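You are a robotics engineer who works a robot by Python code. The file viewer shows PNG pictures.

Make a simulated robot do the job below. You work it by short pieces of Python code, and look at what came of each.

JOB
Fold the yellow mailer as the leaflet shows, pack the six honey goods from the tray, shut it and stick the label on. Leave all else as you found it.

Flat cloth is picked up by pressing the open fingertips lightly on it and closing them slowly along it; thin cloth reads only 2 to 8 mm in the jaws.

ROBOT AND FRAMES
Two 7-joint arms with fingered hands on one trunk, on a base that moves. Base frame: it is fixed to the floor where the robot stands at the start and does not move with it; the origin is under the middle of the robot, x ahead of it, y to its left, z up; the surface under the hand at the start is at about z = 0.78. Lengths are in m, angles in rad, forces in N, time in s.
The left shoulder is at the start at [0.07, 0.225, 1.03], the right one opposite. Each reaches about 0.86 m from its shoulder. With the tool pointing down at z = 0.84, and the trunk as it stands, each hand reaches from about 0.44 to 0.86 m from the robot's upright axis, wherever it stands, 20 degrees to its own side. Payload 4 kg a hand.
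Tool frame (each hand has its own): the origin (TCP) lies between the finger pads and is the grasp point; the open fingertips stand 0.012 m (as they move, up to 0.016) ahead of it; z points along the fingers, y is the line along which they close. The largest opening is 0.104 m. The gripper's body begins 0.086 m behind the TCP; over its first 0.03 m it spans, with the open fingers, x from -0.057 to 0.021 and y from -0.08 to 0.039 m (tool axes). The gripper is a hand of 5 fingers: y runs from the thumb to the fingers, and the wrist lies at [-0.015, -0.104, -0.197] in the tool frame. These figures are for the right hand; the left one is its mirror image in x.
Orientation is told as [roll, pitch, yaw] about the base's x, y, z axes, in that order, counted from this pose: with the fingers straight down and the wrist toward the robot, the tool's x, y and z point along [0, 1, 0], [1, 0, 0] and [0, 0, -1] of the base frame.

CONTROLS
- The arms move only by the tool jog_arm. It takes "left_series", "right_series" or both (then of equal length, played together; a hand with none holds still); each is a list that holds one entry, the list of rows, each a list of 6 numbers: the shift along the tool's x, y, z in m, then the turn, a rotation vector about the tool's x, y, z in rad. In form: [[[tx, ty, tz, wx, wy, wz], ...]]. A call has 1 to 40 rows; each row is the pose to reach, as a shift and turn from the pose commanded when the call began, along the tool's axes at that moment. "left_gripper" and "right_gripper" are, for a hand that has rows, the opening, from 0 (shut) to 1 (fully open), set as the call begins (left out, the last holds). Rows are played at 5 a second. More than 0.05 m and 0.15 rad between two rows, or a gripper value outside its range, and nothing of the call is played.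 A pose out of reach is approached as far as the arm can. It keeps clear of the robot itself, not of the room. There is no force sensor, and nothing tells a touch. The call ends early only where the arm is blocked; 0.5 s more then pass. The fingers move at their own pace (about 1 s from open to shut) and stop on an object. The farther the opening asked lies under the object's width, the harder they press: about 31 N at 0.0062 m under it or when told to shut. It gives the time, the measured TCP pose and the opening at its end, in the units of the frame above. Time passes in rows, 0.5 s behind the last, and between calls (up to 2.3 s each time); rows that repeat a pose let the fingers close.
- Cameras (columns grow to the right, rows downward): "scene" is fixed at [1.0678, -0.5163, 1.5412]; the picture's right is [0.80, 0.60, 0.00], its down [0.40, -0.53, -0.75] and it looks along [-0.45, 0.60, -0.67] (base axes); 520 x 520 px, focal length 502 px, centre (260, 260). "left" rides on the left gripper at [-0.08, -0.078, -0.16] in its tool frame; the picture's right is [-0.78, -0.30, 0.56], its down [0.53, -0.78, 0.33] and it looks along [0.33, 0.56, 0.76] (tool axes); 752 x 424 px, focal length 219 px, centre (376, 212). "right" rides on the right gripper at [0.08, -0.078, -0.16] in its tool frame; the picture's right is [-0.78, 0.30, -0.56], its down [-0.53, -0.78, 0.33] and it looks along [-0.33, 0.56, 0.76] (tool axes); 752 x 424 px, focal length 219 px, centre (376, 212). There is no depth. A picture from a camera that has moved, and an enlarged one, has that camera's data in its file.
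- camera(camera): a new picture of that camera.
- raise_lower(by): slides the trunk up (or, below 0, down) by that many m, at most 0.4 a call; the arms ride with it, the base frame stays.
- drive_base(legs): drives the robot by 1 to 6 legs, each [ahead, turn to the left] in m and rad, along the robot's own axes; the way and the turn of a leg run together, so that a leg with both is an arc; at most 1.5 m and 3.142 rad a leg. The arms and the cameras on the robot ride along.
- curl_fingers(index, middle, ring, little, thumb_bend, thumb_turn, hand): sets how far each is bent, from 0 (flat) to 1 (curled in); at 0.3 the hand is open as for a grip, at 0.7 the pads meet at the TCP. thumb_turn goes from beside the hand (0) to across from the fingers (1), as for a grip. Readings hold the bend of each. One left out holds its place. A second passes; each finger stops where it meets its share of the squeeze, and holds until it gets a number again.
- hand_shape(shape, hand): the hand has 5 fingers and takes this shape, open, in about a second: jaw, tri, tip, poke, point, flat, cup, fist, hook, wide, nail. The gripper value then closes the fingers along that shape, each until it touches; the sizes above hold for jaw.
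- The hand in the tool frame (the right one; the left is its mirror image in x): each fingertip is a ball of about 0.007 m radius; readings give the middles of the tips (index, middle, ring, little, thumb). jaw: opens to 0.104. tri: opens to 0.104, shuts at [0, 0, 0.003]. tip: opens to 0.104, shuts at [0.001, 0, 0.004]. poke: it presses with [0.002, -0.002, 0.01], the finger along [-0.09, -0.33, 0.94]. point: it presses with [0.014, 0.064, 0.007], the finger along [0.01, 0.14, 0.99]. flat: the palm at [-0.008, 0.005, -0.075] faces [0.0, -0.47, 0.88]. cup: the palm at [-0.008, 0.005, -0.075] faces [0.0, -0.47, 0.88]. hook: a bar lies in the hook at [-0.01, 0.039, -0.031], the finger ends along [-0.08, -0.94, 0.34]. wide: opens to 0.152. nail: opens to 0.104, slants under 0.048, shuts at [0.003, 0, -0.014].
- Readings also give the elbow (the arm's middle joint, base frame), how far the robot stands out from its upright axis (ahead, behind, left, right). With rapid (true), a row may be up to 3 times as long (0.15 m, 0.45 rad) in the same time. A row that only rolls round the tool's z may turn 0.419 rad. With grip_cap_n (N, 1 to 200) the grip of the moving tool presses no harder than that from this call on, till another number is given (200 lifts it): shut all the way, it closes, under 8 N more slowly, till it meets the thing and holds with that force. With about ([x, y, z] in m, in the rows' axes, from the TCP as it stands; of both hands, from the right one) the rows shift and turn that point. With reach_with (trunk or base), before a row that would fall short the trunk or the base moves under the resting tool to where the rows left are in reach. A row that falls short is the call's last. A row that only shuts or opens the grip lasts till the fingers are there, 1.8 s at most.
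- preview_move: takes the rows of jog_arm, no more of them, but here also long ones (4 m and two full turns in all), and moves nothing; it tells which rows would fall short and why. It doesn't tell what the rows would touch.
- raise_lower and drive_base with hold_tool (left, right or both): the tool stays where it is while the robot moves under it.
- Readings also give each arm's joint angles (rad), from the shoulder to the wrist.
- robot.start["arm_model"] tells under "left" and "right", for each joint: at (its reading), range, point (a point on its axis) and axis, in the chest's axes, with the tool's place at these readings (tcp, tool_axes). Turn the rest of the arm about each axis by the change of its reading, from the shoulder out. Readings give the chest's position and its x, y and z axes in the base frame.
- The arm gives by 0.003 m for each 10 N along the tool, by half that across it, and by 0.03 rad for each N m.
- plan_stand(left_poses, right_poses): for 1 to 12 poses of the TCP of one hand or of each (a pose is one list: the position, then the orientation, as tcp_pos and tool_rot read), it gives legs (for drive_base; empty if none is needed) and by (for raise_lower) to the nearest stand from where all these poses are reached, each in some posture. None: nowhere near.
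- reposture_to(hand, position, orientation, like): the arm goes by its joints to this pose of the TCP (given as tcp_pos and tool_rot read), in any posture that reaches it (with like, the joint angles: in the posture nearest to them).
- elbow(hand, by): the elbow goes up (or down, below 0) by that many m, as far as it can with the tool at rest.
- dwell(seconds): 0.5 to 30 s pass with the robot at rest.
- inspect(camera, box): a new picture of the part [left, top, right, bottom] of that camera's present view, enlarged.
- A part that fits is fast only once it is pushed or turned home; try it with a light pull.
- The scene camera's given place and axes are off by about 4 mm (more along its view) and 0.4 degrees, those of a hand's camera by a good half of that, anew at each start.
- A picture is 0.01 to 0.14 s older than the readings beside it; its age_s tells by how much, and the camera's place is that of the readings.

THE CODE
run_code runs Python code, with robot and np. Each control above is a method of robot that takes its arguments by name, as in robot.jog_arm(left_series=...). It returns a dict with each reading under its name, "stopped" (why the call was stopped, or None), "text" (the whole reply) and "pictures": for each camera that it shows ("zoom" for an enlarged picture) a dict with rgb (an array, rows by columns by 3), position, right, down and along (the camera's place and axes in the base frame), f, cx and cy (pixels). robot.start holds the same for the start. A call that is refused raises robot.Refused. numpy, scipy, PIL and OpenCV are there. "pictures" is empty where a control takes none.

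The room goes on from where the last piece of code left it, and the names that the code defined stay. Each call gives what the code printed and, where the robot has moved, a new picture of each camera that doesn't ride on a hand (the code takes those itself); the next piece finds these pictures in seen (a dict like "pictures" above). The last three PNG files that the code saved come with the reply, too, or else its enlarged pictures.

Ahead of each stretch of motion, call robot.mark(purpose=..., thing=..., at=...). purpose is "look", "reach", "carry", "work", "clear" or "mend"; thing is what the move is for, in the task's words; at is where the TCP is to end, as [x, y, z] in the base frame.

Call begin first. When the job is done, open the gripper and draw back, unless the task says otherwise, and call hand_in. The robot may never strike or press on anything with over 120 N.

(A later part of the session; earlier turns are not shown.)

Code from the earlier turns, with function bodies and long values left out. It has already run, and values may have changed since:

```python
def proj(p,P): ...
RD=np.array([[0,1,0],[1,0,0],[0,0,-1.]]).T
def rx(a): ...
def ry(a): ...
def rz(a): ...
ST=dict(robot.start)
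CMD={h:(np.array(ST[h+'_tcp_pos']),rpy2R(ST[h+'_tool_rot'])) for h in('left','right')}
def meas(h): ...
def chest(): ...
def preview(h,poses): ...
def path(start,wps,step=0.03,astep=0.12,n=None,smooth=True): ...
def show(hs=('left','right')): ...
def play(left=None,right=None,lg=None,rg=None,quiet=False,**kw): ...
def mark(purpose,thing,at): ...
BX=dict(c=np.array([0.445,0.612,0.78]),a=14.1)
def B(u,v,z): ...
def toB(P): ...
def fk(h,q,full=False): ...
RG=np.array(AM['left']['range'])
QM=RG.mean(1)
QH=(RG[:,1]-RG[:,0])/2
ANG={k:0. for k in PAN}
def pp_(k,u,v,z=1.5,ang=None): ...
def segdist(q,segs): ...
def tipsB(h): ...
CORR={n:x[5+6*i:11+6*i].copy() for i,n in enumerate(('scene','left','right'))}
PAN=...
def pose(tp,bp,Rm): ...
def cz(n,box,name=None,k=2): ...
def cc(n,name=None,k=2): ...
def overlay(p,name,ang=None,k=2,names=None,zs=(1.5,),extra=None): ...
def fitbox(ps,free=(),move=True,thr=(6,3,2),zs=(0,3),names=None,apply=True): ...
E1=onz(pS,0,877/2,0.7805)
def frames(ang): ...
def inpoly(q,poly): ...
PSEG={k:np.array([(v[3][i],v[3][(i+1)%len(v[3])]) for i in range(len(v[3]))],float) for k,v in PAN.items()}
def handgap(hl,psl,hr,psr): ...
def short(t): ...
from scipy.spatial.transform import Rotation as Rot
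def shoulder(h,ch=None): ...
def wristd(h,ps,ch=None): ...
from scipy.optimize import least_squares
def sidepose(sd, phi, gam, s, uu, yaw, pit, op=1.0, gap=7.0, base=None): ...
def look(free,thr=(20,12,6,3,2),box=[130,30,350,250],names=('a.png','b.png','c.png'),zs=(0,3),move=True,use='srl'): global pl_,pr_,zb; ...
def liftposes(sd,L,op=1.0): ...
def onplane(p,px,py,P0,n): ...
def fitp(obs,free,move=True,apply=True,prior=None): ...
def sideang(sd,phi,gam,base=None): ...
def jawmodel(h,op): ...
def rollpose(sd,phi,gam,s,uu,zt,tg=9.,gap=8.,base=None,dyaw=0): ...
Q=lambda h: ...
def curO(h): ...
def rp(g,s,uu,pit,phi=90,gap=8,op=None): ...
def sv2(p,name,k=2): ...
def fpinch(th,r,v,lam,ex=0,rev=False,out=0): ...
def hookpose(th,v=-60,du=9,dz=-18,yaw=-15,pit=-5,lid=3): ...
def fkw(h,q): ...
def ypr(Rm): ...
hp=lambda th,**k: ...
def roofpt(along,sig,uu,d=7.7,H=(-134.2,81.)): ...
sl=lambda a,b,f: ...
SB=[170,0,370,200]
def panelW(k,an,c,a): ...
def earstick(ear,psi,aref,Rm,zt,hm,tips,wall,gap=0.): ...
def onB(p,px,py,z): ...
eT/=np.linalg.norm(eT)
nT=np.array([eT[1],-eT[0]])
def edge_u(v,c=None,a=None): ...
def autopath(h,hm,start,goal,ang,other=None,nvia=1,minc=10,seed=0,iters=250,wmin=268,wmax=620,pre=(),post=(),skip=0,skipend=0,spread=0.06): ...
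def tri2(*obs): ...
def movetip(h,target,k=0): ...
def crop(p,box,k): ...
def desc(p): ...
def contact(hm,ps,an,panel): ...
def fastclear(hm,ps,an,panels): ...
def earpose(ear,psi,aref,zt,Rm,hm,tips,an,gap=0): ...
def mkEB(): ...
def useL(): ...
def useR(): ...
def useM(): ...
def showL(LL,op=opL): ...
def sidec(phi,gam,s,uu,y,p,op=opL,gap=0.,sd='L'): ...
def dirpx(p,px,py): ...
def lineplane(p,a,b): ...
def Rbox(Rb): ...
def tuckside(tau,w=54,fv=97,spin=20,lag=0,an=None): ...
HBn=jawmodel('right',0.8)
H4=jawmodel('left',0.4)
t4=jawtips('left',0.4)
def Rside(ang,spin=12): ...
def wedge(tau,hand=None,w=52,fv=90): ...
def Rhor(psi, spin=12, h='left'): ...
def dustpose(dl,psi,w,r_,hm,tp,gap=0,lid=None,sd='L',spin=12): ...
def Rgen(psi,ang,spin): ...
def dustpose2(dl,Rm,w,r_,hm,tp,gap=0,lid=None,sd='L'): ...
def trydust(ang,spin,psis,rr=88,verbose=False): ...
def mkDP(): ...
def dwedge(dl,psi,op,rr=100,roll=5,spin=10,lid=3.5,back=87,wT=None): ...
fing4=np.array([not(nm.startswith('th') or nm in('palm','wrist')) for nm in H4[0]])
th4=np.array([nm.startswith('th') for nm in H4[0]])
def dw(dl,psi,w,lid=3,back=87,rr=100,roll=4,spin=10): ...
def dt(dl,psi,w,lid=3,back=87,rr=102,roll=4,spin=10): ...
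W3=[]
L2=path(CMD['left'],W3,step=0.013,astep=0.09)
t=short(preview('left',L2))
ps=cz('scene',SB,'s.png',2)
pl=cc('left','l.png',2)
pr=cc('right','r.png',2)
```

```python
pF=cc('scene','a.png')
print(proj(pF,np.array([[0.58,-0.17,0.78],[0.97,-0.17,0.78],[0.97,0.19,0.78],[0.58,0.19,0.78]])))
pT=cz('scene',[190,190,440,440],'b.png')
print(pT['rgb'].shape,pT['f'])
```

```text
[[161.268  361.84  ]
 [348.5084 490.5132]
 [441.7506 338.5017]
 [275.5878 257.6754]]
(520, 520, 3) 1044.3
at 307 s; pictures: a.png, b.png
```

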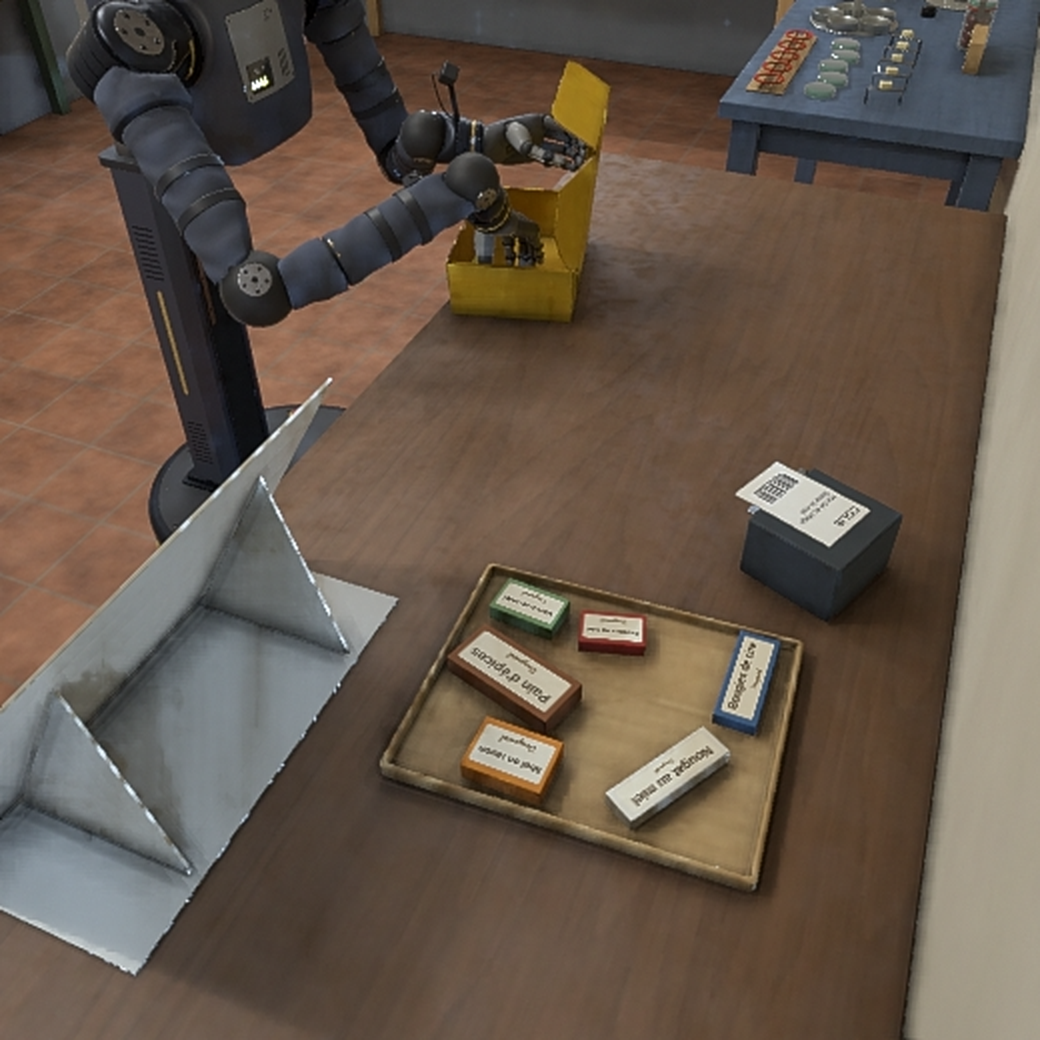

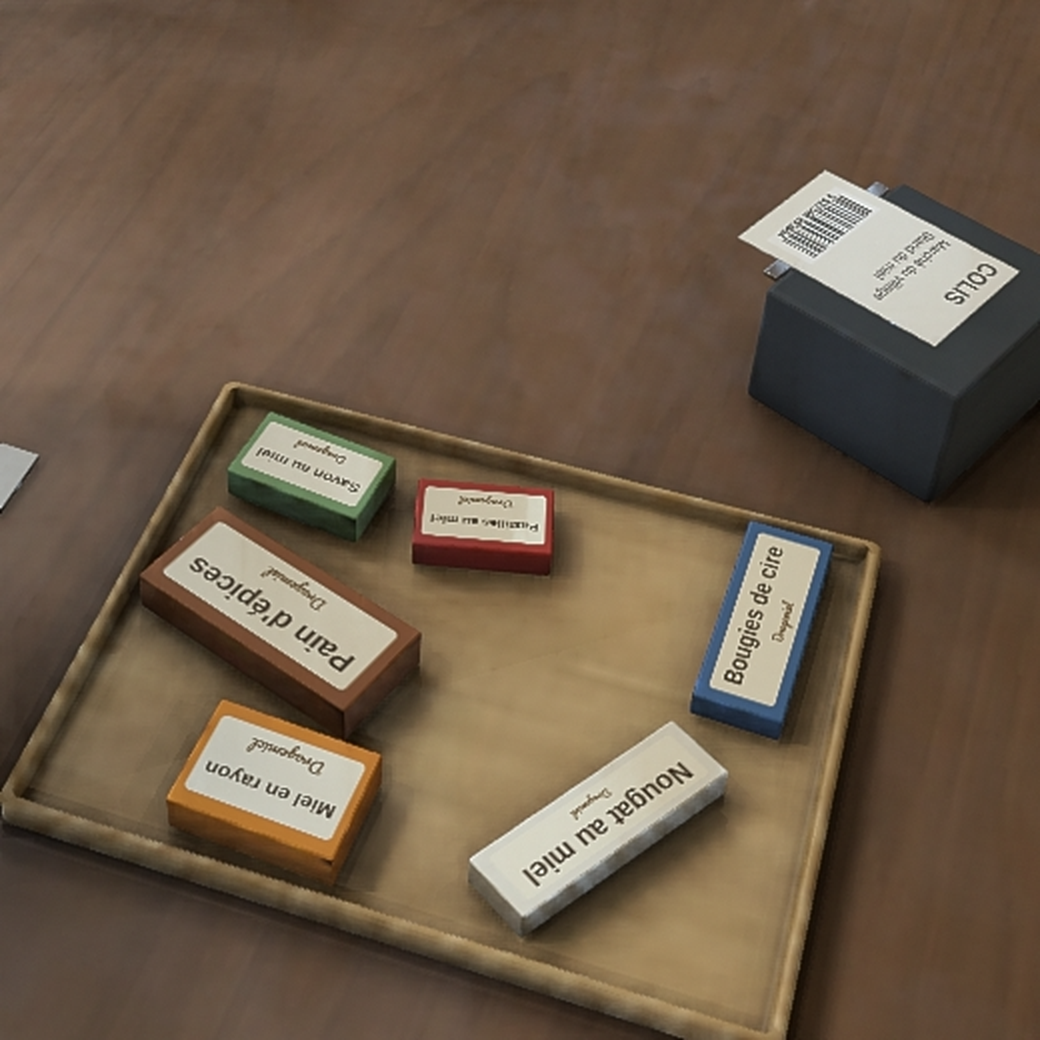

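```python
pG1=cz('scene',[218,278,330,390],'a.png')
pG2=cz('scene',[295,305,410,420],'b.png')
pG3=cz('scene',[185,330,305,450],'c.png')
```

```text
at 307 s; pictures: a.png, b.png, c.png
```

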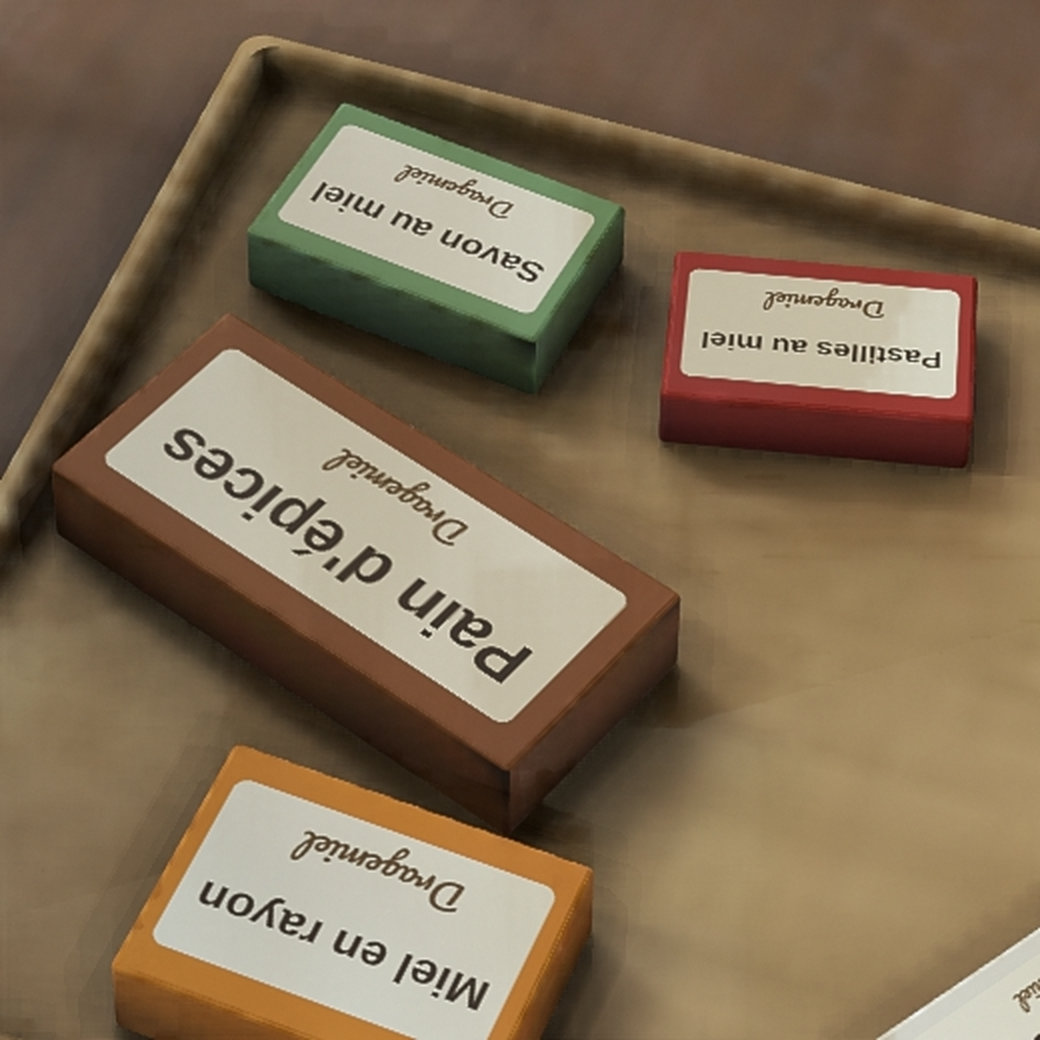

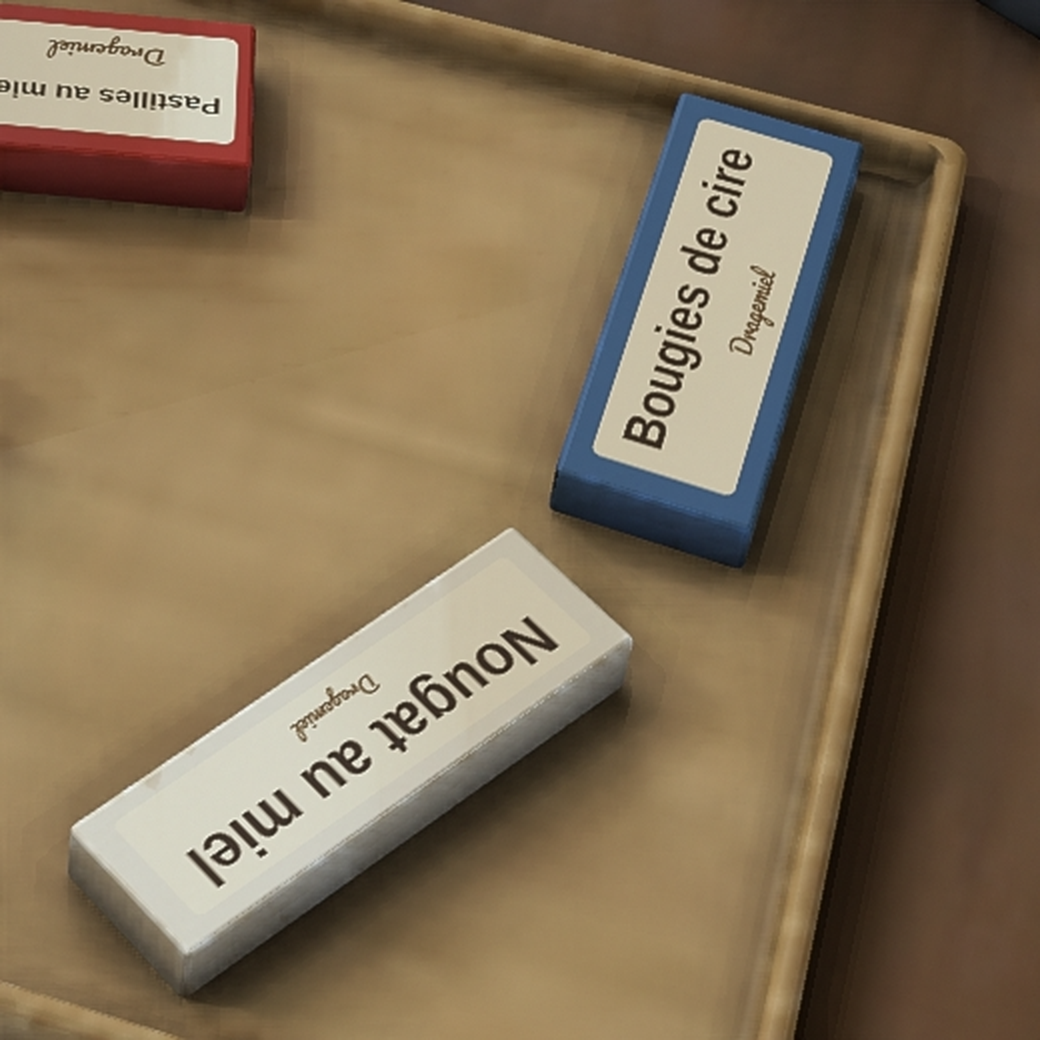

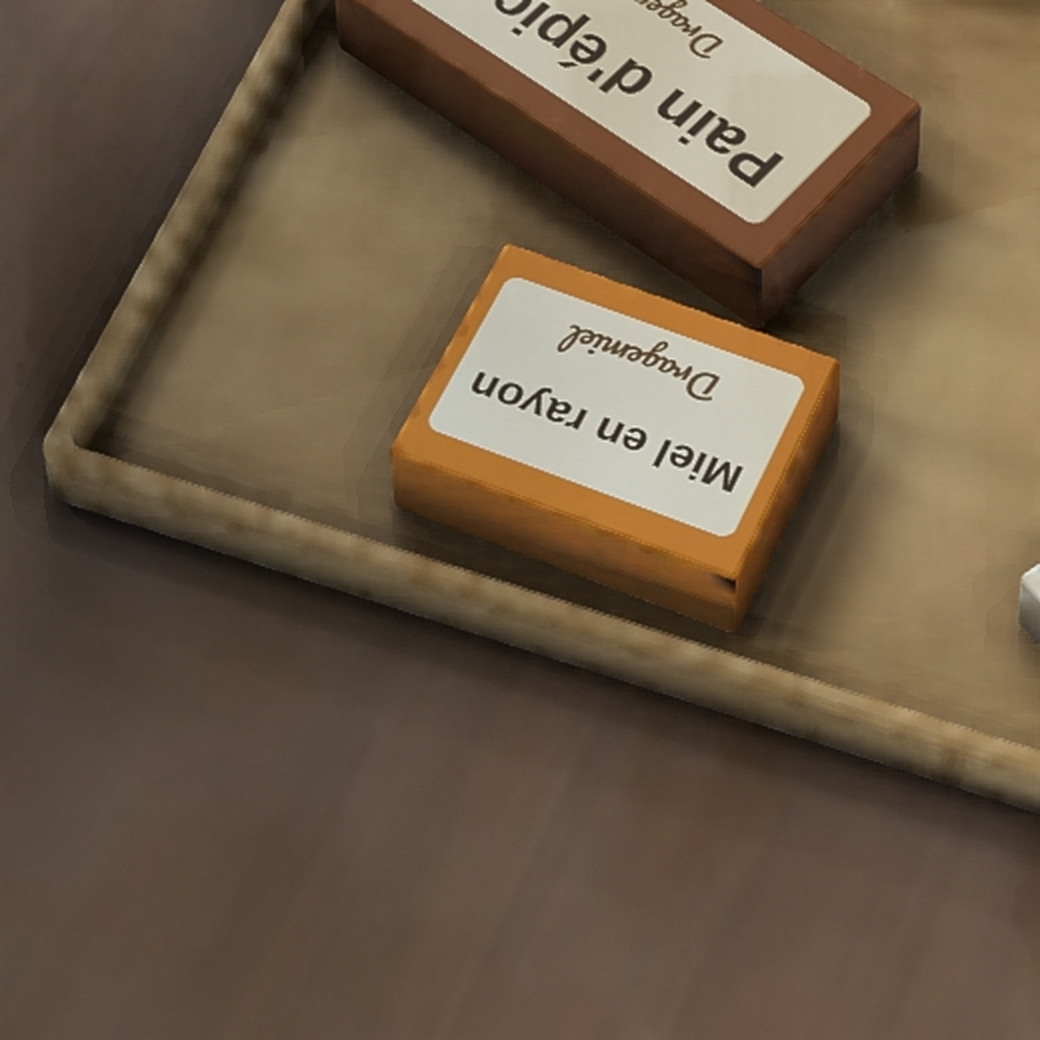

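```python
ZF=0.7802+0.004
def T_(d,s,z=0.0): 
    p=E1[:2]+nT*d+eT*s; return np.array([p[0],p[1],z])
def ds(P): P=np.asarray(P); return np.array([(P[...,:2]-E1[:2])@nT,(P[...,:2]-E1[:2])@eT]).T
SG=[(1,1),(-1,1),(-1,-1),(1,-1)]
def gcorners(g,top=True):
    return np.array([np.r_[g['c'][:2],0]+rz(g['a'])@np.array([a*g['L']/2000,b*g['W']/2000,0])+[0,0,g['z0']+(g['H']/1000 if top else 0)] for a,b in SG])
def fitgood(p,top,bot,z0=ZF):
    best=None
    P=np.array([onplane(p,x,y,np.array([0,0,z0+0.025]),np.array([0,0,1.])) for x,y in top]);c=P.mean(0)
    for k in range(4):
      for rv in (1,-1):
        order=[(k+rv*i)%4 for i in range(4)]
        e=P[order.index(0)]-P[order.index(1)]
        def mk(x): return dict(c=np.array([x[0],x[1]]),a=x[2],L=x[3],W=x[4],H=x[5],z0=z0)
        def res(x):
            g=mk(x);a=proj(p,gcorners(g))*2;b=proj(p,gcorners(g,False))*2
            return np.r_[(a[order]-np.array(top)).ravel(),np.concatenate([b[order[i]]-np.array(q) for i,q in bot.items()])]
        s=least_squares(res,[c[0],c[1],np.degrees(np.arctan2(e[1],e[0])),70,40,25],x_scale=[.001,.001,1,1,1,1])
        if s.x[3]>s.x[4]>0 and (best is None or s.cost<best[0]-1e-6): best=(s.cost,mk(s.x),np.abs(s.fun).max())
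    g=best[1];g['a']=(g['a']+90)%180-90;return g,best[2]
GO={'Savon':(pG1,[(343,102),(626,206),(537,342),(247,231)],{3:(249,286),2:(536,393),1:(623,258)}),
'Pastilles':(pG1,[(677,252),(978,277),(972,418),(659,393)],{3:(660,441),2:(967,468)}),
'Pain':(pG1,[(227,314),(680,598),(510,768),(52,467)],{3:(57,531),2:(511,832),1:(677,660)}),
'Miel':(pG3,[(507,243),(840,360),(738,580),(390,453)],{3:(395,505),2:(737,632)}),
'Bougies':(pG2,[(682,93),(863,143),(750,530),(555,468)],{3:(551,508),2:(743,568)}),
'Nougat':(pG2,[(512,527),(634,640),(186,955),(70,829)],{3:(71,875),2:(186,998),1:(628,680)})}
GD={}
for k,v in GO.items():
    g,e=fitgood(*v);GD[k]=g
    print(k,g['c'].round(4),'ds',ds(g['c']).round(3),'a',round(g['a'],1),'a_table',round(g['a']-14.4,1),'LWH',np.round([g['L'],g['W'],g['H']],1),'err px',round(e,1))
print(CORR)
for nm,p,px in [('trayNL',pG1,(260,42)),('trayFL',pG2,(957,150)),('trayNR',pG3,(55,445)),('trayFR',pF,(755,880))]:
    P=onplane(p,*px,np.array([0,0,0.7802+0.018]),np.array([0,0,1.]));print(nm,P,ds(P))
```

```text
Savon [0.6537 0.05  ] ds [ 0.353 -0.393] a 9.7 a_table -4.7 LWH [69.1 44.1 16.6] err px 1.3
Pastilles [0.7375 0.0726] ds [ 0.44  -0.392] a 30.1 a_table 15.7 LWH [64.4 40.1 15.4] err px 2.6
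Pain [ 0.6947 -0.0309] ds [ 0.373 -0.482] a -2.5 a_table -16.9 LWH [118.8  54.   20. ] err px 1.4
Miel [ 0.7487 -0.1042] ds [ 0.407 -0.566] a 13.9 a_table -0.5 LWH [74.  55.4 18. ] err px 1.3
Bougies [0.8707 0.0992] ds [ 0.575 -0.4  ] a -75.5 a_table -89.9 LWH [108.9  39.1  12.5] err px 2.0
Nougat [ 0.8656 -0.0367] ds [ 0.537 -0.53 ] a 73.8 a_table 59.4 LWH [114.4  32.8  14. ] err px 3.6
{'scene': array([-0.0005,  0.0035,  0.0125,  0.0007, -0.0037, -0.0011]), 'left': array([ 0.0023,  0.0007,  0.0054, -0.0007, -0.0049,  0.0006]), 'right': array([ 0.0016, -0.0022,  0.0021,  0.003 , -0.0042, -0.0025])}
trayNL [0.5879 0.0722 0.7982] [ 0.2948 -0.3554]
trayFL [0.8932 0.1659 0.7982] [ 0.6139 -0.3407]
trayNR [ 0.6629 -0.1765  0.7982] [ 0.3055 -0.6149]
trayFR [ 0.9698 -0.0822  0.7982] [ 0.6262 -0.6002]
at 307 s; pictures: none, as the robot has not moved
```

```python
UP=np.array([0,0,1.])
for px in [(398,598),(135,973),(318,574)]:
    P=onplane(pF,*px,np.array([0,0,0.783]),UP);print(P,ds(P))
print('box ds',ds(BX['c']),'base',ST['robot x, y, heading'],ds(np.array(ST['robot x, y, heading'][:2])),ST['stands out'],ST['trunk travel left (down, up)'])
cp,cR=chest();print(cp,cR,shoulder('left'),shoulder('right'))
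print(RG)
x_=fk('left',Q('left'),True);print(np.round(x_[2],3));print(ST['left_elbow'],cp+cR@x_[2][3])
print(robot.start['text'][:2500])
```

```text
[ 0.5304 -0.0119  0.783 ] [ 0.2182 -0.4225]
[ 0.6332 -0.4165  0.783 ] [ 0.2169 -0.8399]
[ 0.4391 -0.0363  0.783 ] [ 0.1237 -0.4234]
box ds [0.0715 0.2735] base [-0.2474, 0.4442, 0.257] [-0.4213  0.2131] [0.569, 0.27, 0.37, 0.404] [-0.626, 0.314]
[-0.2517  0.4455  1.1326] [[ 0.9682 -0.2503 -0.0016]
 [ 0.2503  0.9682 -0.0005]
 [ 0.0017  0.0001  1.    ]] [-0.2403  0.6806  1.1328] [-0.1276  0.245   1.1327]
[[-1.1519  2.9671]
 [-0.4014  2.5656]
 [-2.5656  2.5656]
 [ 0.0349  2.5133]
 [-2.8623  2.8623]
 [-2.0071  2.0071]
 [-3.002   3.002 ]]
[[ 0.07   0.155  0.   ]
 [ 0.07   0.225  0.   ]
 [ 0.095  0.251 -0.092]
 [ 0.167  0.298 -0.307]
 [ 0.228  0.224 -0.273]
 [ 0.331  0.074 -0.167]
 [ 0.381  0.095 -0.173]]
[-0.1632, 0.7777, 0.8219] [-0.164   0.7757  0.8255]
t: 0.0
left_tcp_pos: [0.3795, 0.4315, 0.978]
left_tool_rot: [0.0, 0.0, 0.001]
left_finger_gap: 0.1037
left_shape: jaw
left_bend: [0.3, 0.3, 0.3, 0.3, 0.3, 0.97]
left_fingertips: [[-0.0058, 0.0577, 0.0028], [0.0112, 0.0588, 0.0048], [0.0284, 0.0598, -0.0005], [0.0428, 0.0576, -0.0196], [-0.0004, -0.0593, 0.0015]]
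left_joint angles: [0.08, 1.257, 0.719, 2.171, 1.422, -1.826, 0.391]
left_elbow: [0.09, 0.5428, 0.9426]
right_tcp_pos: [0.5075, 0.0463, 1.0018]
right_tool_rot: [0.001, 0.0, 0.0]
right_finger_gap: 0.1036
right_shape: jaw
right_bend: [0.3, 0.3, 0.3, 0.3, 0.3, 0.97]
right_fingertips: [[0.0058, 0.058, 0.0031], [-0.0109, 0.0585, 0.0036], [-0.0286, 0.0589, 0.0], [-0.0436, 0.0575, -0.0191], [0.0005, -0.0592, 0.002]]
right_joint angles: [1.848, 0.195, -1.351, 1.702, -1.915, 1.752, -1.707]
right_elbow: [0.3844, -0.2704, 1.1252]
trunk travel left (down, up): [-0.525, 0.415]
robot x, y, heading: [0.0036, 0.0013, -0.002]
stands out: [0.583, 0.27, 0.615, 0.33]
chest position: [0.0004, -0.0, 1.0307]
chest axes: [[1.0, 0.0, -0.0001], [0.0, 1.0, -0.0002], [0.0001, 0.0002, 1.0]]
at 307 s; pictures: none, as the robot has not moved
```

```python
aT=14.43
def OT(yaw=0,pitch=0,roll=0): return rz(aT+yaw)@ry(pitch)@rx(roll)@RD
def stand(d,s,hd,z): return (T_(d,s,z),rz(aT+hd))
def armpts(h,q,ch=None):
    cp,cR=ch or chest();x=fk(h,q,True);J=cp+x[2]@cR.T;tcp=cp+cR@x[0];Rm=cR@x[1]
    w=tcp+Rm@np.array([-0.015 if h=='right' else 0.015,-0.104,-0.197])
    P=[J[1]*(1-t)+J[3]*t for t in np.linspace(0,1,8)]+[J[3]*(1-t)+w*t for t in np.linspace(0,1,9)[1:]]
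    r=[58]*4+[52]*4+[48]*4+[44]*4
    return np.array(P),np.array(r),(tcp,Rm)
def leafdist(P):
    q=ds(P);X=np.c_[q,P[:,2]];a=np.array([0.02,0,0.78]);b=np.array([0.19,0,1.061]);e=b-a
    t=np.clip(((X-a)@e)/(e@e),0,1);C=a+t[:,None]*e;C[:,1]=np.clip(X[:,1],-0.84,-0.423)
    return np.linalg.norm(X-C,axis=1)*1000
def boxdist(P,c,a,an):
    X=(P-c)@rz(a)*1000;F=frames(an);g=[]
    for k in('front','back','lid','tuck','dustL','dustR','outL','outR'):
        Rr,t=F[k];q=(X-t)@Rr;g.append(np.hypot(np.where(inpoly(q,PAN[k][3]),0,segdist(q[:,:2],PSEG[k])),q[:,2]-1.5))
    return np.min(g,0)
def swivel(h,q):
    x=fk(h,q,True);S=x[2][1];E=x[2][3];w=x[0]+x[1]@np.array([-0.015 if h=='right' else 0.015,-0.104,-0.197])
    n=(w-S)/np.linalg.norm(w-S);dn=np.array([0,0,-1.]);dn=dn-n*(dn@n);dn/=np.linalg.norm(dn);o=np.cross(n,dn)*(1 if h=='left' else -1)
    return np.degrees(np.arctan2((E-S)@o,(E-S)@dn))
def iks(h,ps,phi,q0,ch=None):
    cp,cR=ch or chest();P=cR.T@(ps[0]-cp);Rm=cR.T@ps[1]
    def f(q):
        p,r=fk(h,q);return np.r_[P-p,0.3*Rot.from_matrix(Rm@r.T).as_rotvec(),0.0005*(swivel(h,q)-phi)]
    s=least_squares(f,np.clip(q0,RG[:,0]+.04,RG[:,1]-.04),bounds=(RG[:,0]+.03,RG[:,1]-.03),max_nfev=50)
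    return s.x,np.linalg.norm(s.fun[:6])*1000,swivel(h,s.x)
print(swivel('left',Q('left')),swivel('right',Q('right')),swivel('left',np.array(robot.start['left_joint angles'])),swivel('right',np.array(robot.start['right_joint angles'])))
YAW={'Miel':-0.5,'Pain':-106.9,'Savon':-94.7,'Pastilles':-74.3,'Bougies':0.1,'Nougat':-30.6}
anP=dict(ANG,dustL=98,lid=6,tuck=61)
def evalstand(st,bd,bs,ba,phis=(60,80,100,120)):
    ch=stand(*st);c=T_(bd,bs,0.7802);a=aT+ba
    P={k:(np.r_[GD[k]['c'],ZF+0.012],OT(YAW[k])) for k in YAW}
    P['plR']=(c+rz(a)@np.array([0.005,-0.064,0.015]),OT(ba));P['plL']=(c+rz(a)@np.array([0.005,0.03,0.015]),OT(ba))
    for k,ps in P.items():
        o=[];q=np.array([0.9,0.9,0.9,1.5,1.6,-1.5,0.4+np.radians(0)])
        for ph in phis:
            q,e,sw=iks('left',ps,ph,q,ch);A,r,_=armpts('left',q,ch)
            o.append('%3d:e%-2.0f lf%4.0f bx%4.0f m%.2f'%(sw,e,(leafdist(A)-r).min(),(boxdist(A,c,a,anP)-r).min(),(QH-np.abs(q-QM)).min()))
        print('%-9s wd%4.0f'%(k,wristd('left',ps,ch)),' | '.join(o),q.round(1))
evalstand((-0.22,-0.33,-35,1.2),0.16,0.26,10)
```

```text
24.45091044360565 46.171593733935886 47.127118861009976 91.09592107333808
Miel      wd 537  59:e0  lf  51 bx 285 m0.57 |  79:e0  lf  52 bx 293 m0.65 |  99:e0  lf  53 bx 319 m0.72 | 119:e0  lf  54 bx 347 m0.37 [ 1.5  0.3 -2.2  1.3  1.  -1.1  2. ]
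Pain      wd 535  59:e0  lf 170 bx 177 m0.84 |  79:e0  lf 175 bx 177 m1.06 |  99:e0  lf 176 bx 211 m0.79 | 119:e0  lf 173 bx 265 m0.33 [ 1.5  0.7 -2.2  1.3  2.5 -0.6 -1.3]
Savon     wd 471  59:e0  lf 194 bx  99 m0.88 |  79:e0  lf 194 bx  86 m0.90 |  99:e0  lf 194 bx 132 m0.90 | 119:e0  lf 194 bx 203 m0.31 [ 1.6  1.  -2.3  1.6  2.3 -0.4 -1. ]
Pastilles wd 515  59:e0  lf 226 bx 113 m1.00 |  79:e0  lf 231 bx 107 m1.11 |  99:e0  lf 231 bx 145 m0.98 | 119:e0  lf 229 bx 207 m0.38 [ 1.5  1.  -2.2  1.4  2.2 -0.3 -0.7]
Bougies   wd 581  59:e0  lf 180 bx 212 m0.93 |  79:e0  lf 188 bx 213 m0.97 |  99:e0  lf 191 bx 236 m0.88 | 119:e0  lf 188 bx 274 m0.45 [ 1.4  0.6 -2.1  1.   1.1 -0.7  1.4]
Nougat    wd 599  59:e0  lf 128 bx 275 m0.82 |  79:e0  lf 136 bx 277 m0.82 |  99:e0  lf 139 bx 293 m0.82 | 119:e0  lf 137 bx 317 m0.45 [ 1.4  0.4 -2.1  0.9  1.3 -0.5  0.9]
plR       wd 446  59:e0  lf 296 bx  91 m0.29 |  79:e0  lf 296 bx  91 m0.04 |  80:e1  lf 296 bx  90 m0.03 |  80:e1  lf 296 bx  89 m0.03 [-1.1  0.3  1.2  1.7  1.3 -0.8 -0.3]
plL       wd 524  59:e0  lf 296 bx  91 m0.26 |  79:e0  lf 296 bx  91 m0.04 |  81:e1  lf 296 bx  90 m0.03 |  81:e2  lf 296 bx  89 m0.03 [-1.1  0.4  1.2  1.3  1.6 -0.8 -0.7]
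at 307 s; pictures: none, as the robot has not moved
```

```python
A_out=[W3[4],W3[3],(B(15,98,173),W3[2][1]),(B(-25,112,176),W3[2][1])]
pa=path(CMD['left'],A_out,step=0.02,astep=0.1)
for p in pa:
    o=[]
    for dl in (90,100,110):
        an=dict(ANG,dustL=dl,lid=5);f=fastclear(H4,p,an,['dustL','tuck','stripL','front'])
        o.append((round(f['dustL'][fing4].min()),round(f['dustL'][th4].min())))
    print(desc(p),o,'tuck',round(f['tuck'].min()),'B',handgap(H4,p,HBn,meas('right')),round(wristd('left',p)),toB(p[0]+p[1]@t4[0]/1000).round())
print(short(preview('left',pa)))
```

```text
([53.0, 59.0, 174.0], [65.0, -4.0, -80.0]) [(-9, 71), (-11, 61), (-9, 52)] tuck 59 B (75, 'thumbP', 'palm') 343 [ 68.  82. 181.]
([41.0, 68.0, 173.0], [70.0, -4.0, -80.0]) [(-9, 71), (-9, 60), (-9, 49)] tuck 66 B (76, 'thumbP', 'palm') 344 [ 54.  93. 180.]
([31.0, 80.0, 173.0], [75.0, -4.0, -80.0]) [(-8, 63), (-8, 51), (-8, 40)] tuck 72 B (73, 'wrist', 'camera') 346 [ 42. 105. 180.]
([22.0, 92.0, 173.0], [80.0, -4.0, -80.0]) [(-9, 51), (-2, 39), (8, 29)] tuck 77 B (69, 'wrist', 'camera') 348 [ 30. 119. 180.]
([9.0, 101.0, 173.0], [83.0, -4.0, -80.0]) [(0, 45), (10, 34), (22, 26)] tuck 83 B (71, 'wrist', 'camera') 345 [ 16. 128. 180.]
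([-7.0, 108.0, 174.0], [83.0, -4.0, -80.0]) [(17, 46), (25, 38), (35, 33)] tuck 90 B (85, 'wrist', 'camera') 332 [  1. 134. 182.]
([-25.0, 112.0, 176.0], [83.0, -4.0, -80.0]) [(36, 56), (42, 50), (51, 48)] tuck 98 B (100, 'wrist', 'camera') 319 [-18. 139. 183.]
every row is in reach
at 307 s; pictures: scene
```

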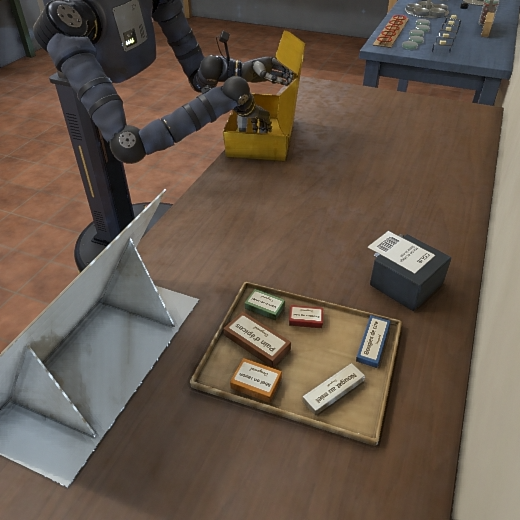

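```python
mark('clear','left dust flap',pa[-1][0])
r=play(left=pa)
```

```text
left tcp [0.1388 0.7124 0.9548] rpy [-79.8  -4.3 111.7] err mm [-0.3  0.6 -1.4] deg [ 0.2  0.3 -0.1] gap 0.0423 q [ 0.12  0.14 -0.9   2.23  1.73  1.82 -0.77]
at 309 s; pictures: scene
```

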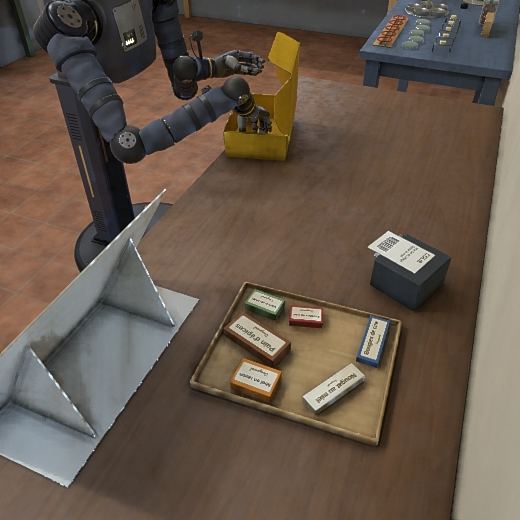

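```python
pS=cz('scene',SB,'a.png');pL=cc('left','b.png'); pR=cc('right','c.png')
```

```text
at 309 s; pictures: a.png, b.png, c.png
```

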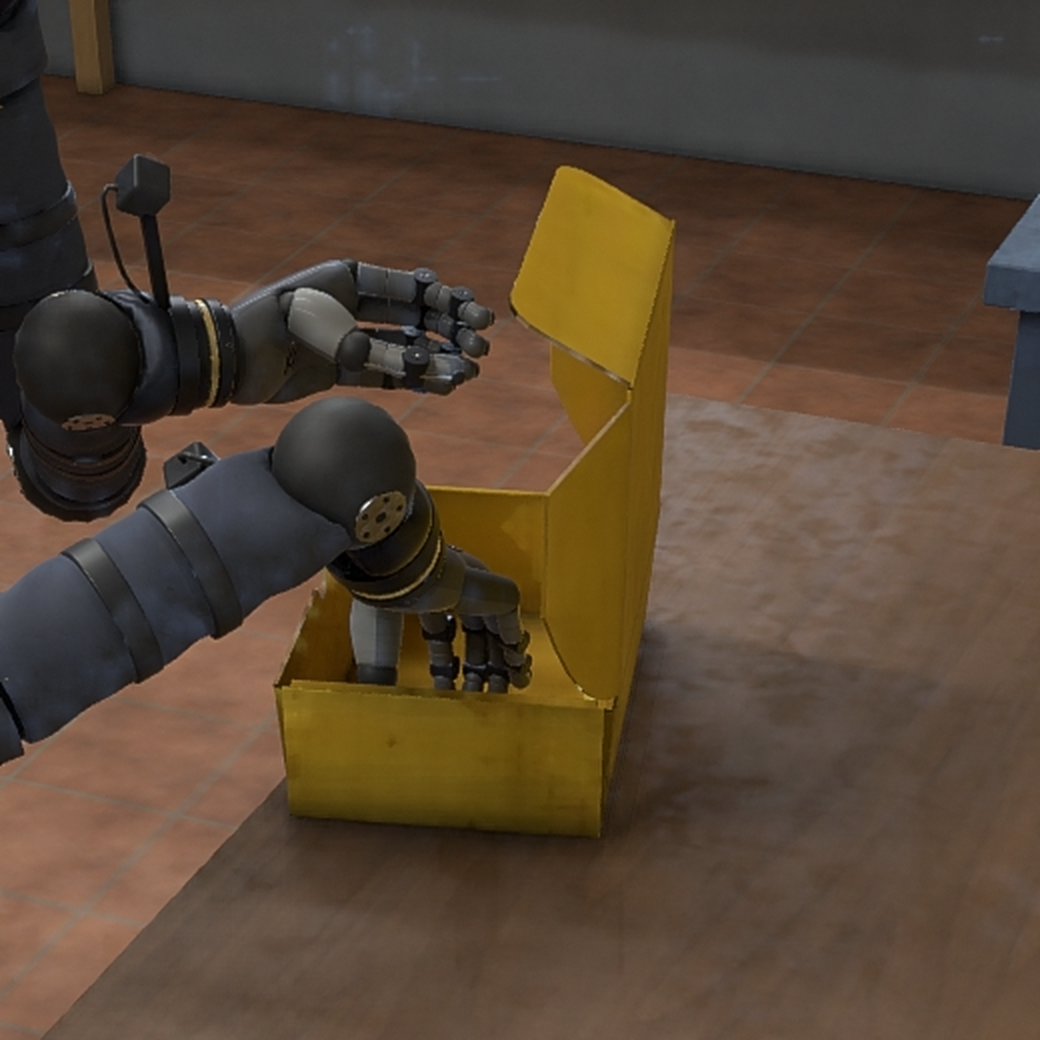

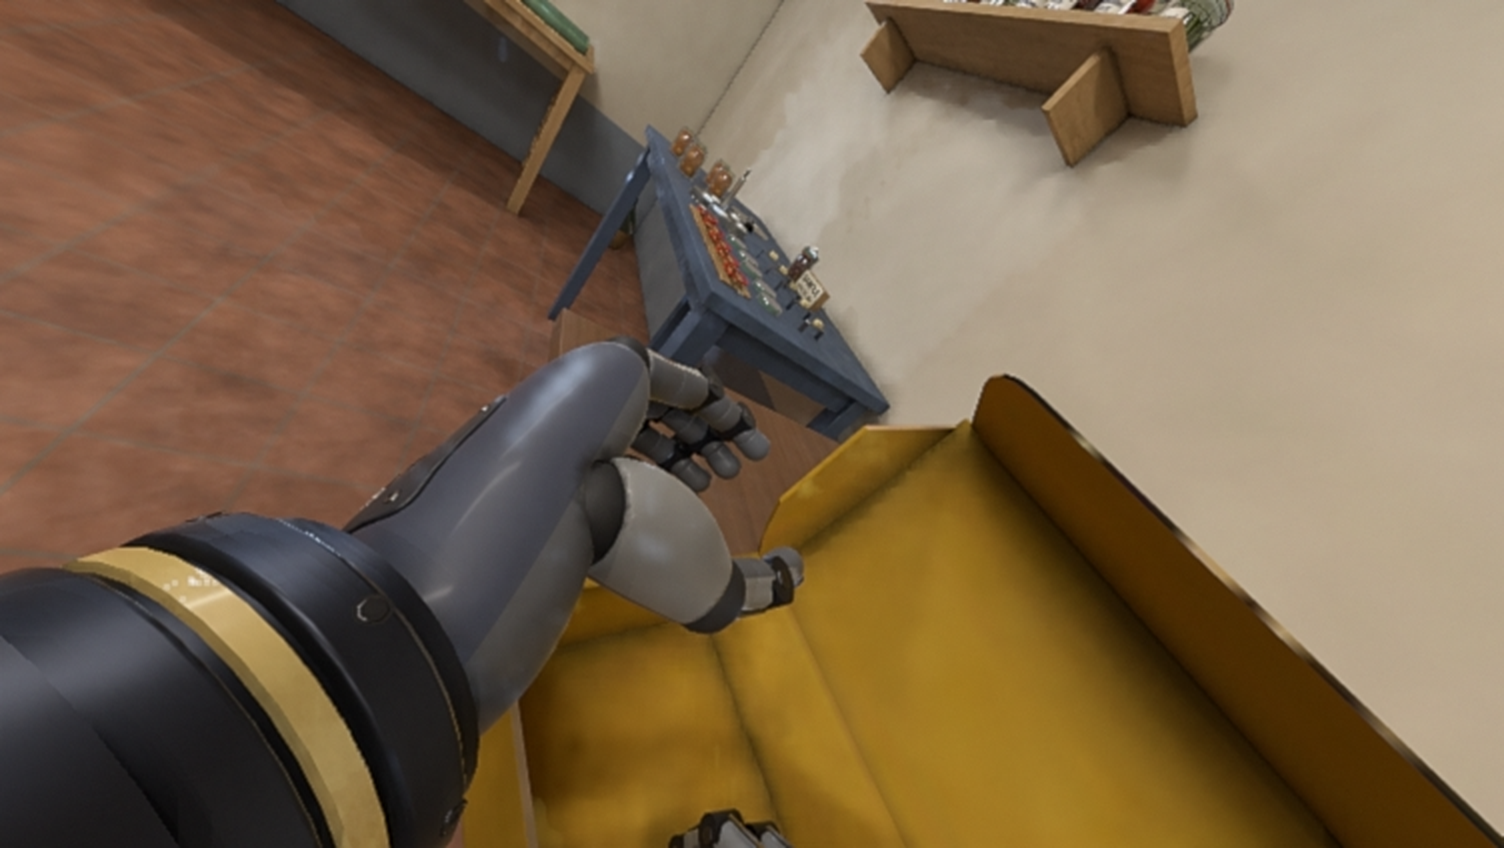

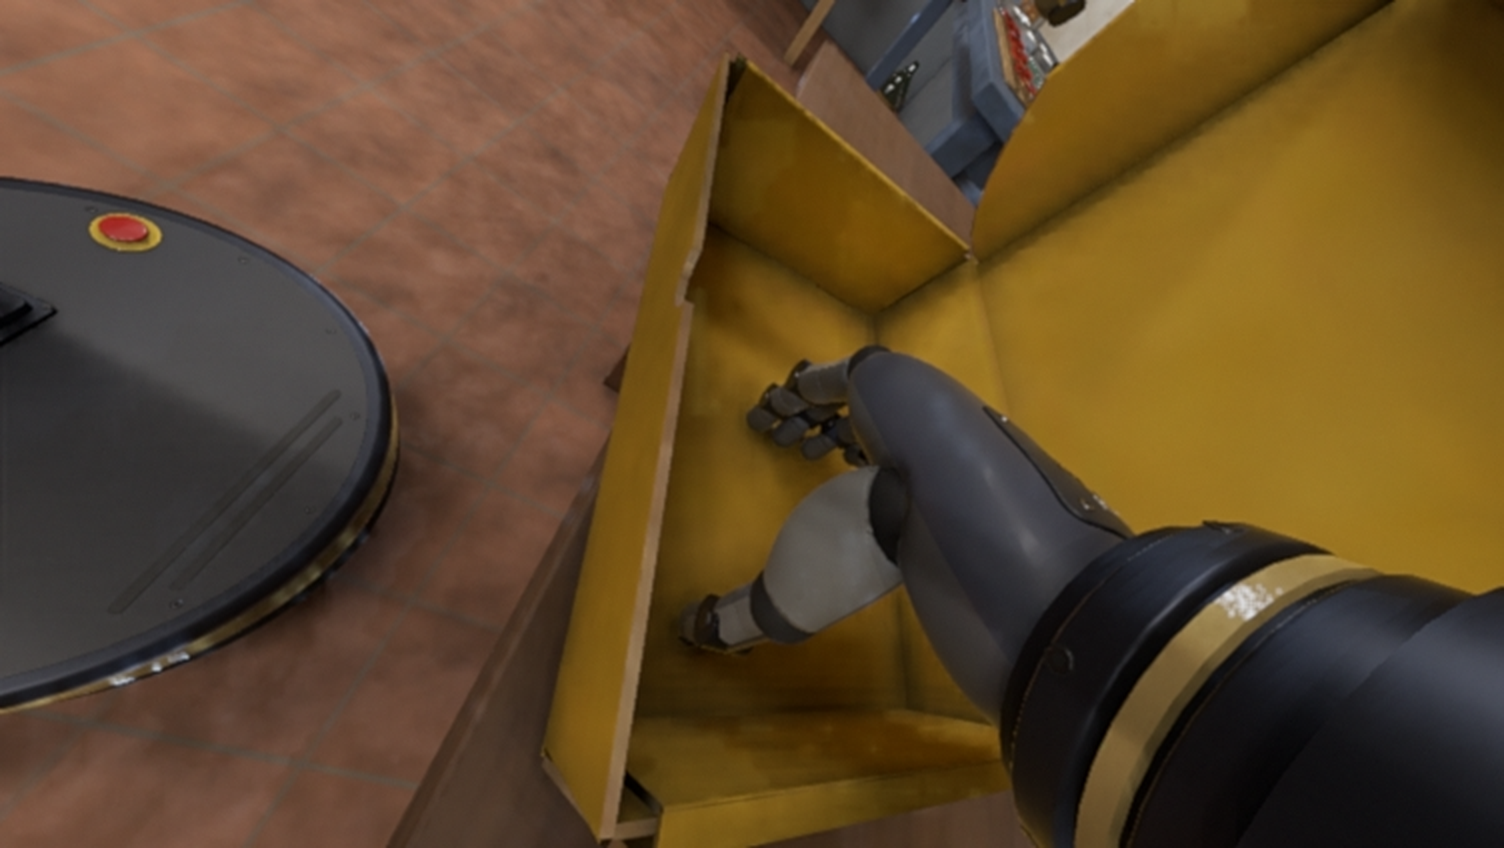

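```python
ANG.update(dustL=90,lid=5)
fitp([(pS,'lid',332.6,120,1.5,672,221),(pS,'lid',332.6,-121,1.5,630,388),(pS,'dustL',237.4,191.5,1.5,551,378),
      (pL,'dustL',301.5,191.5,1.5,864,427),(pL,'dustL',237.4,191.5,1.5,781,499),(pL,'dustL',325.7,123.4,1.5,965,424),(pR,'dustL',237.4,191.5,1.5,1058,66)],['lid','dustL'],move=False)
X1,e=tri2((pL,781,499),(pR,1058,66),(pS,551,378));print(toB(X1),e)
X2,e=tri2((pL,971,421),(pS,672,221));print(toB(X2),e)
print(pp_('dustL',237.4,191.5),pp_('lid',332.6,123.4))
fitbox([pS],free=('lid','tuck','dustR'),move=False)
overlay(pL,'a.png');overlay(pR,'b.png');overlay(pS,'c.png')
```

```text
[-0. -0. -0.] {'lid': np.float64(3.1), 'dustL': np.float64(83.9)} [[1.8, 1.6], [2.4, 0.3], [0.3, -1.3], [-1.4, 0.6], [-3.5, 1.2], [-8.8, 2.5], [-4.4, 5.6]]
[ 26.604  129.0003 155.0688] [1.5, 2.5, 3.5]
[ 95.0933 118.5368 249.2931] [1.3, 1.3]
[ 27.2122 130.591  152.1667] [ 96.8158 123.4    246.014 ]
fit dxy,da [0. 0. 0.] {'lid': 3.7, 'tuck': 64.3, 'dustR': 31.5} n [252] of [300] med 0.29
at 309 s; pictures: a.png, b.png, c.png
```

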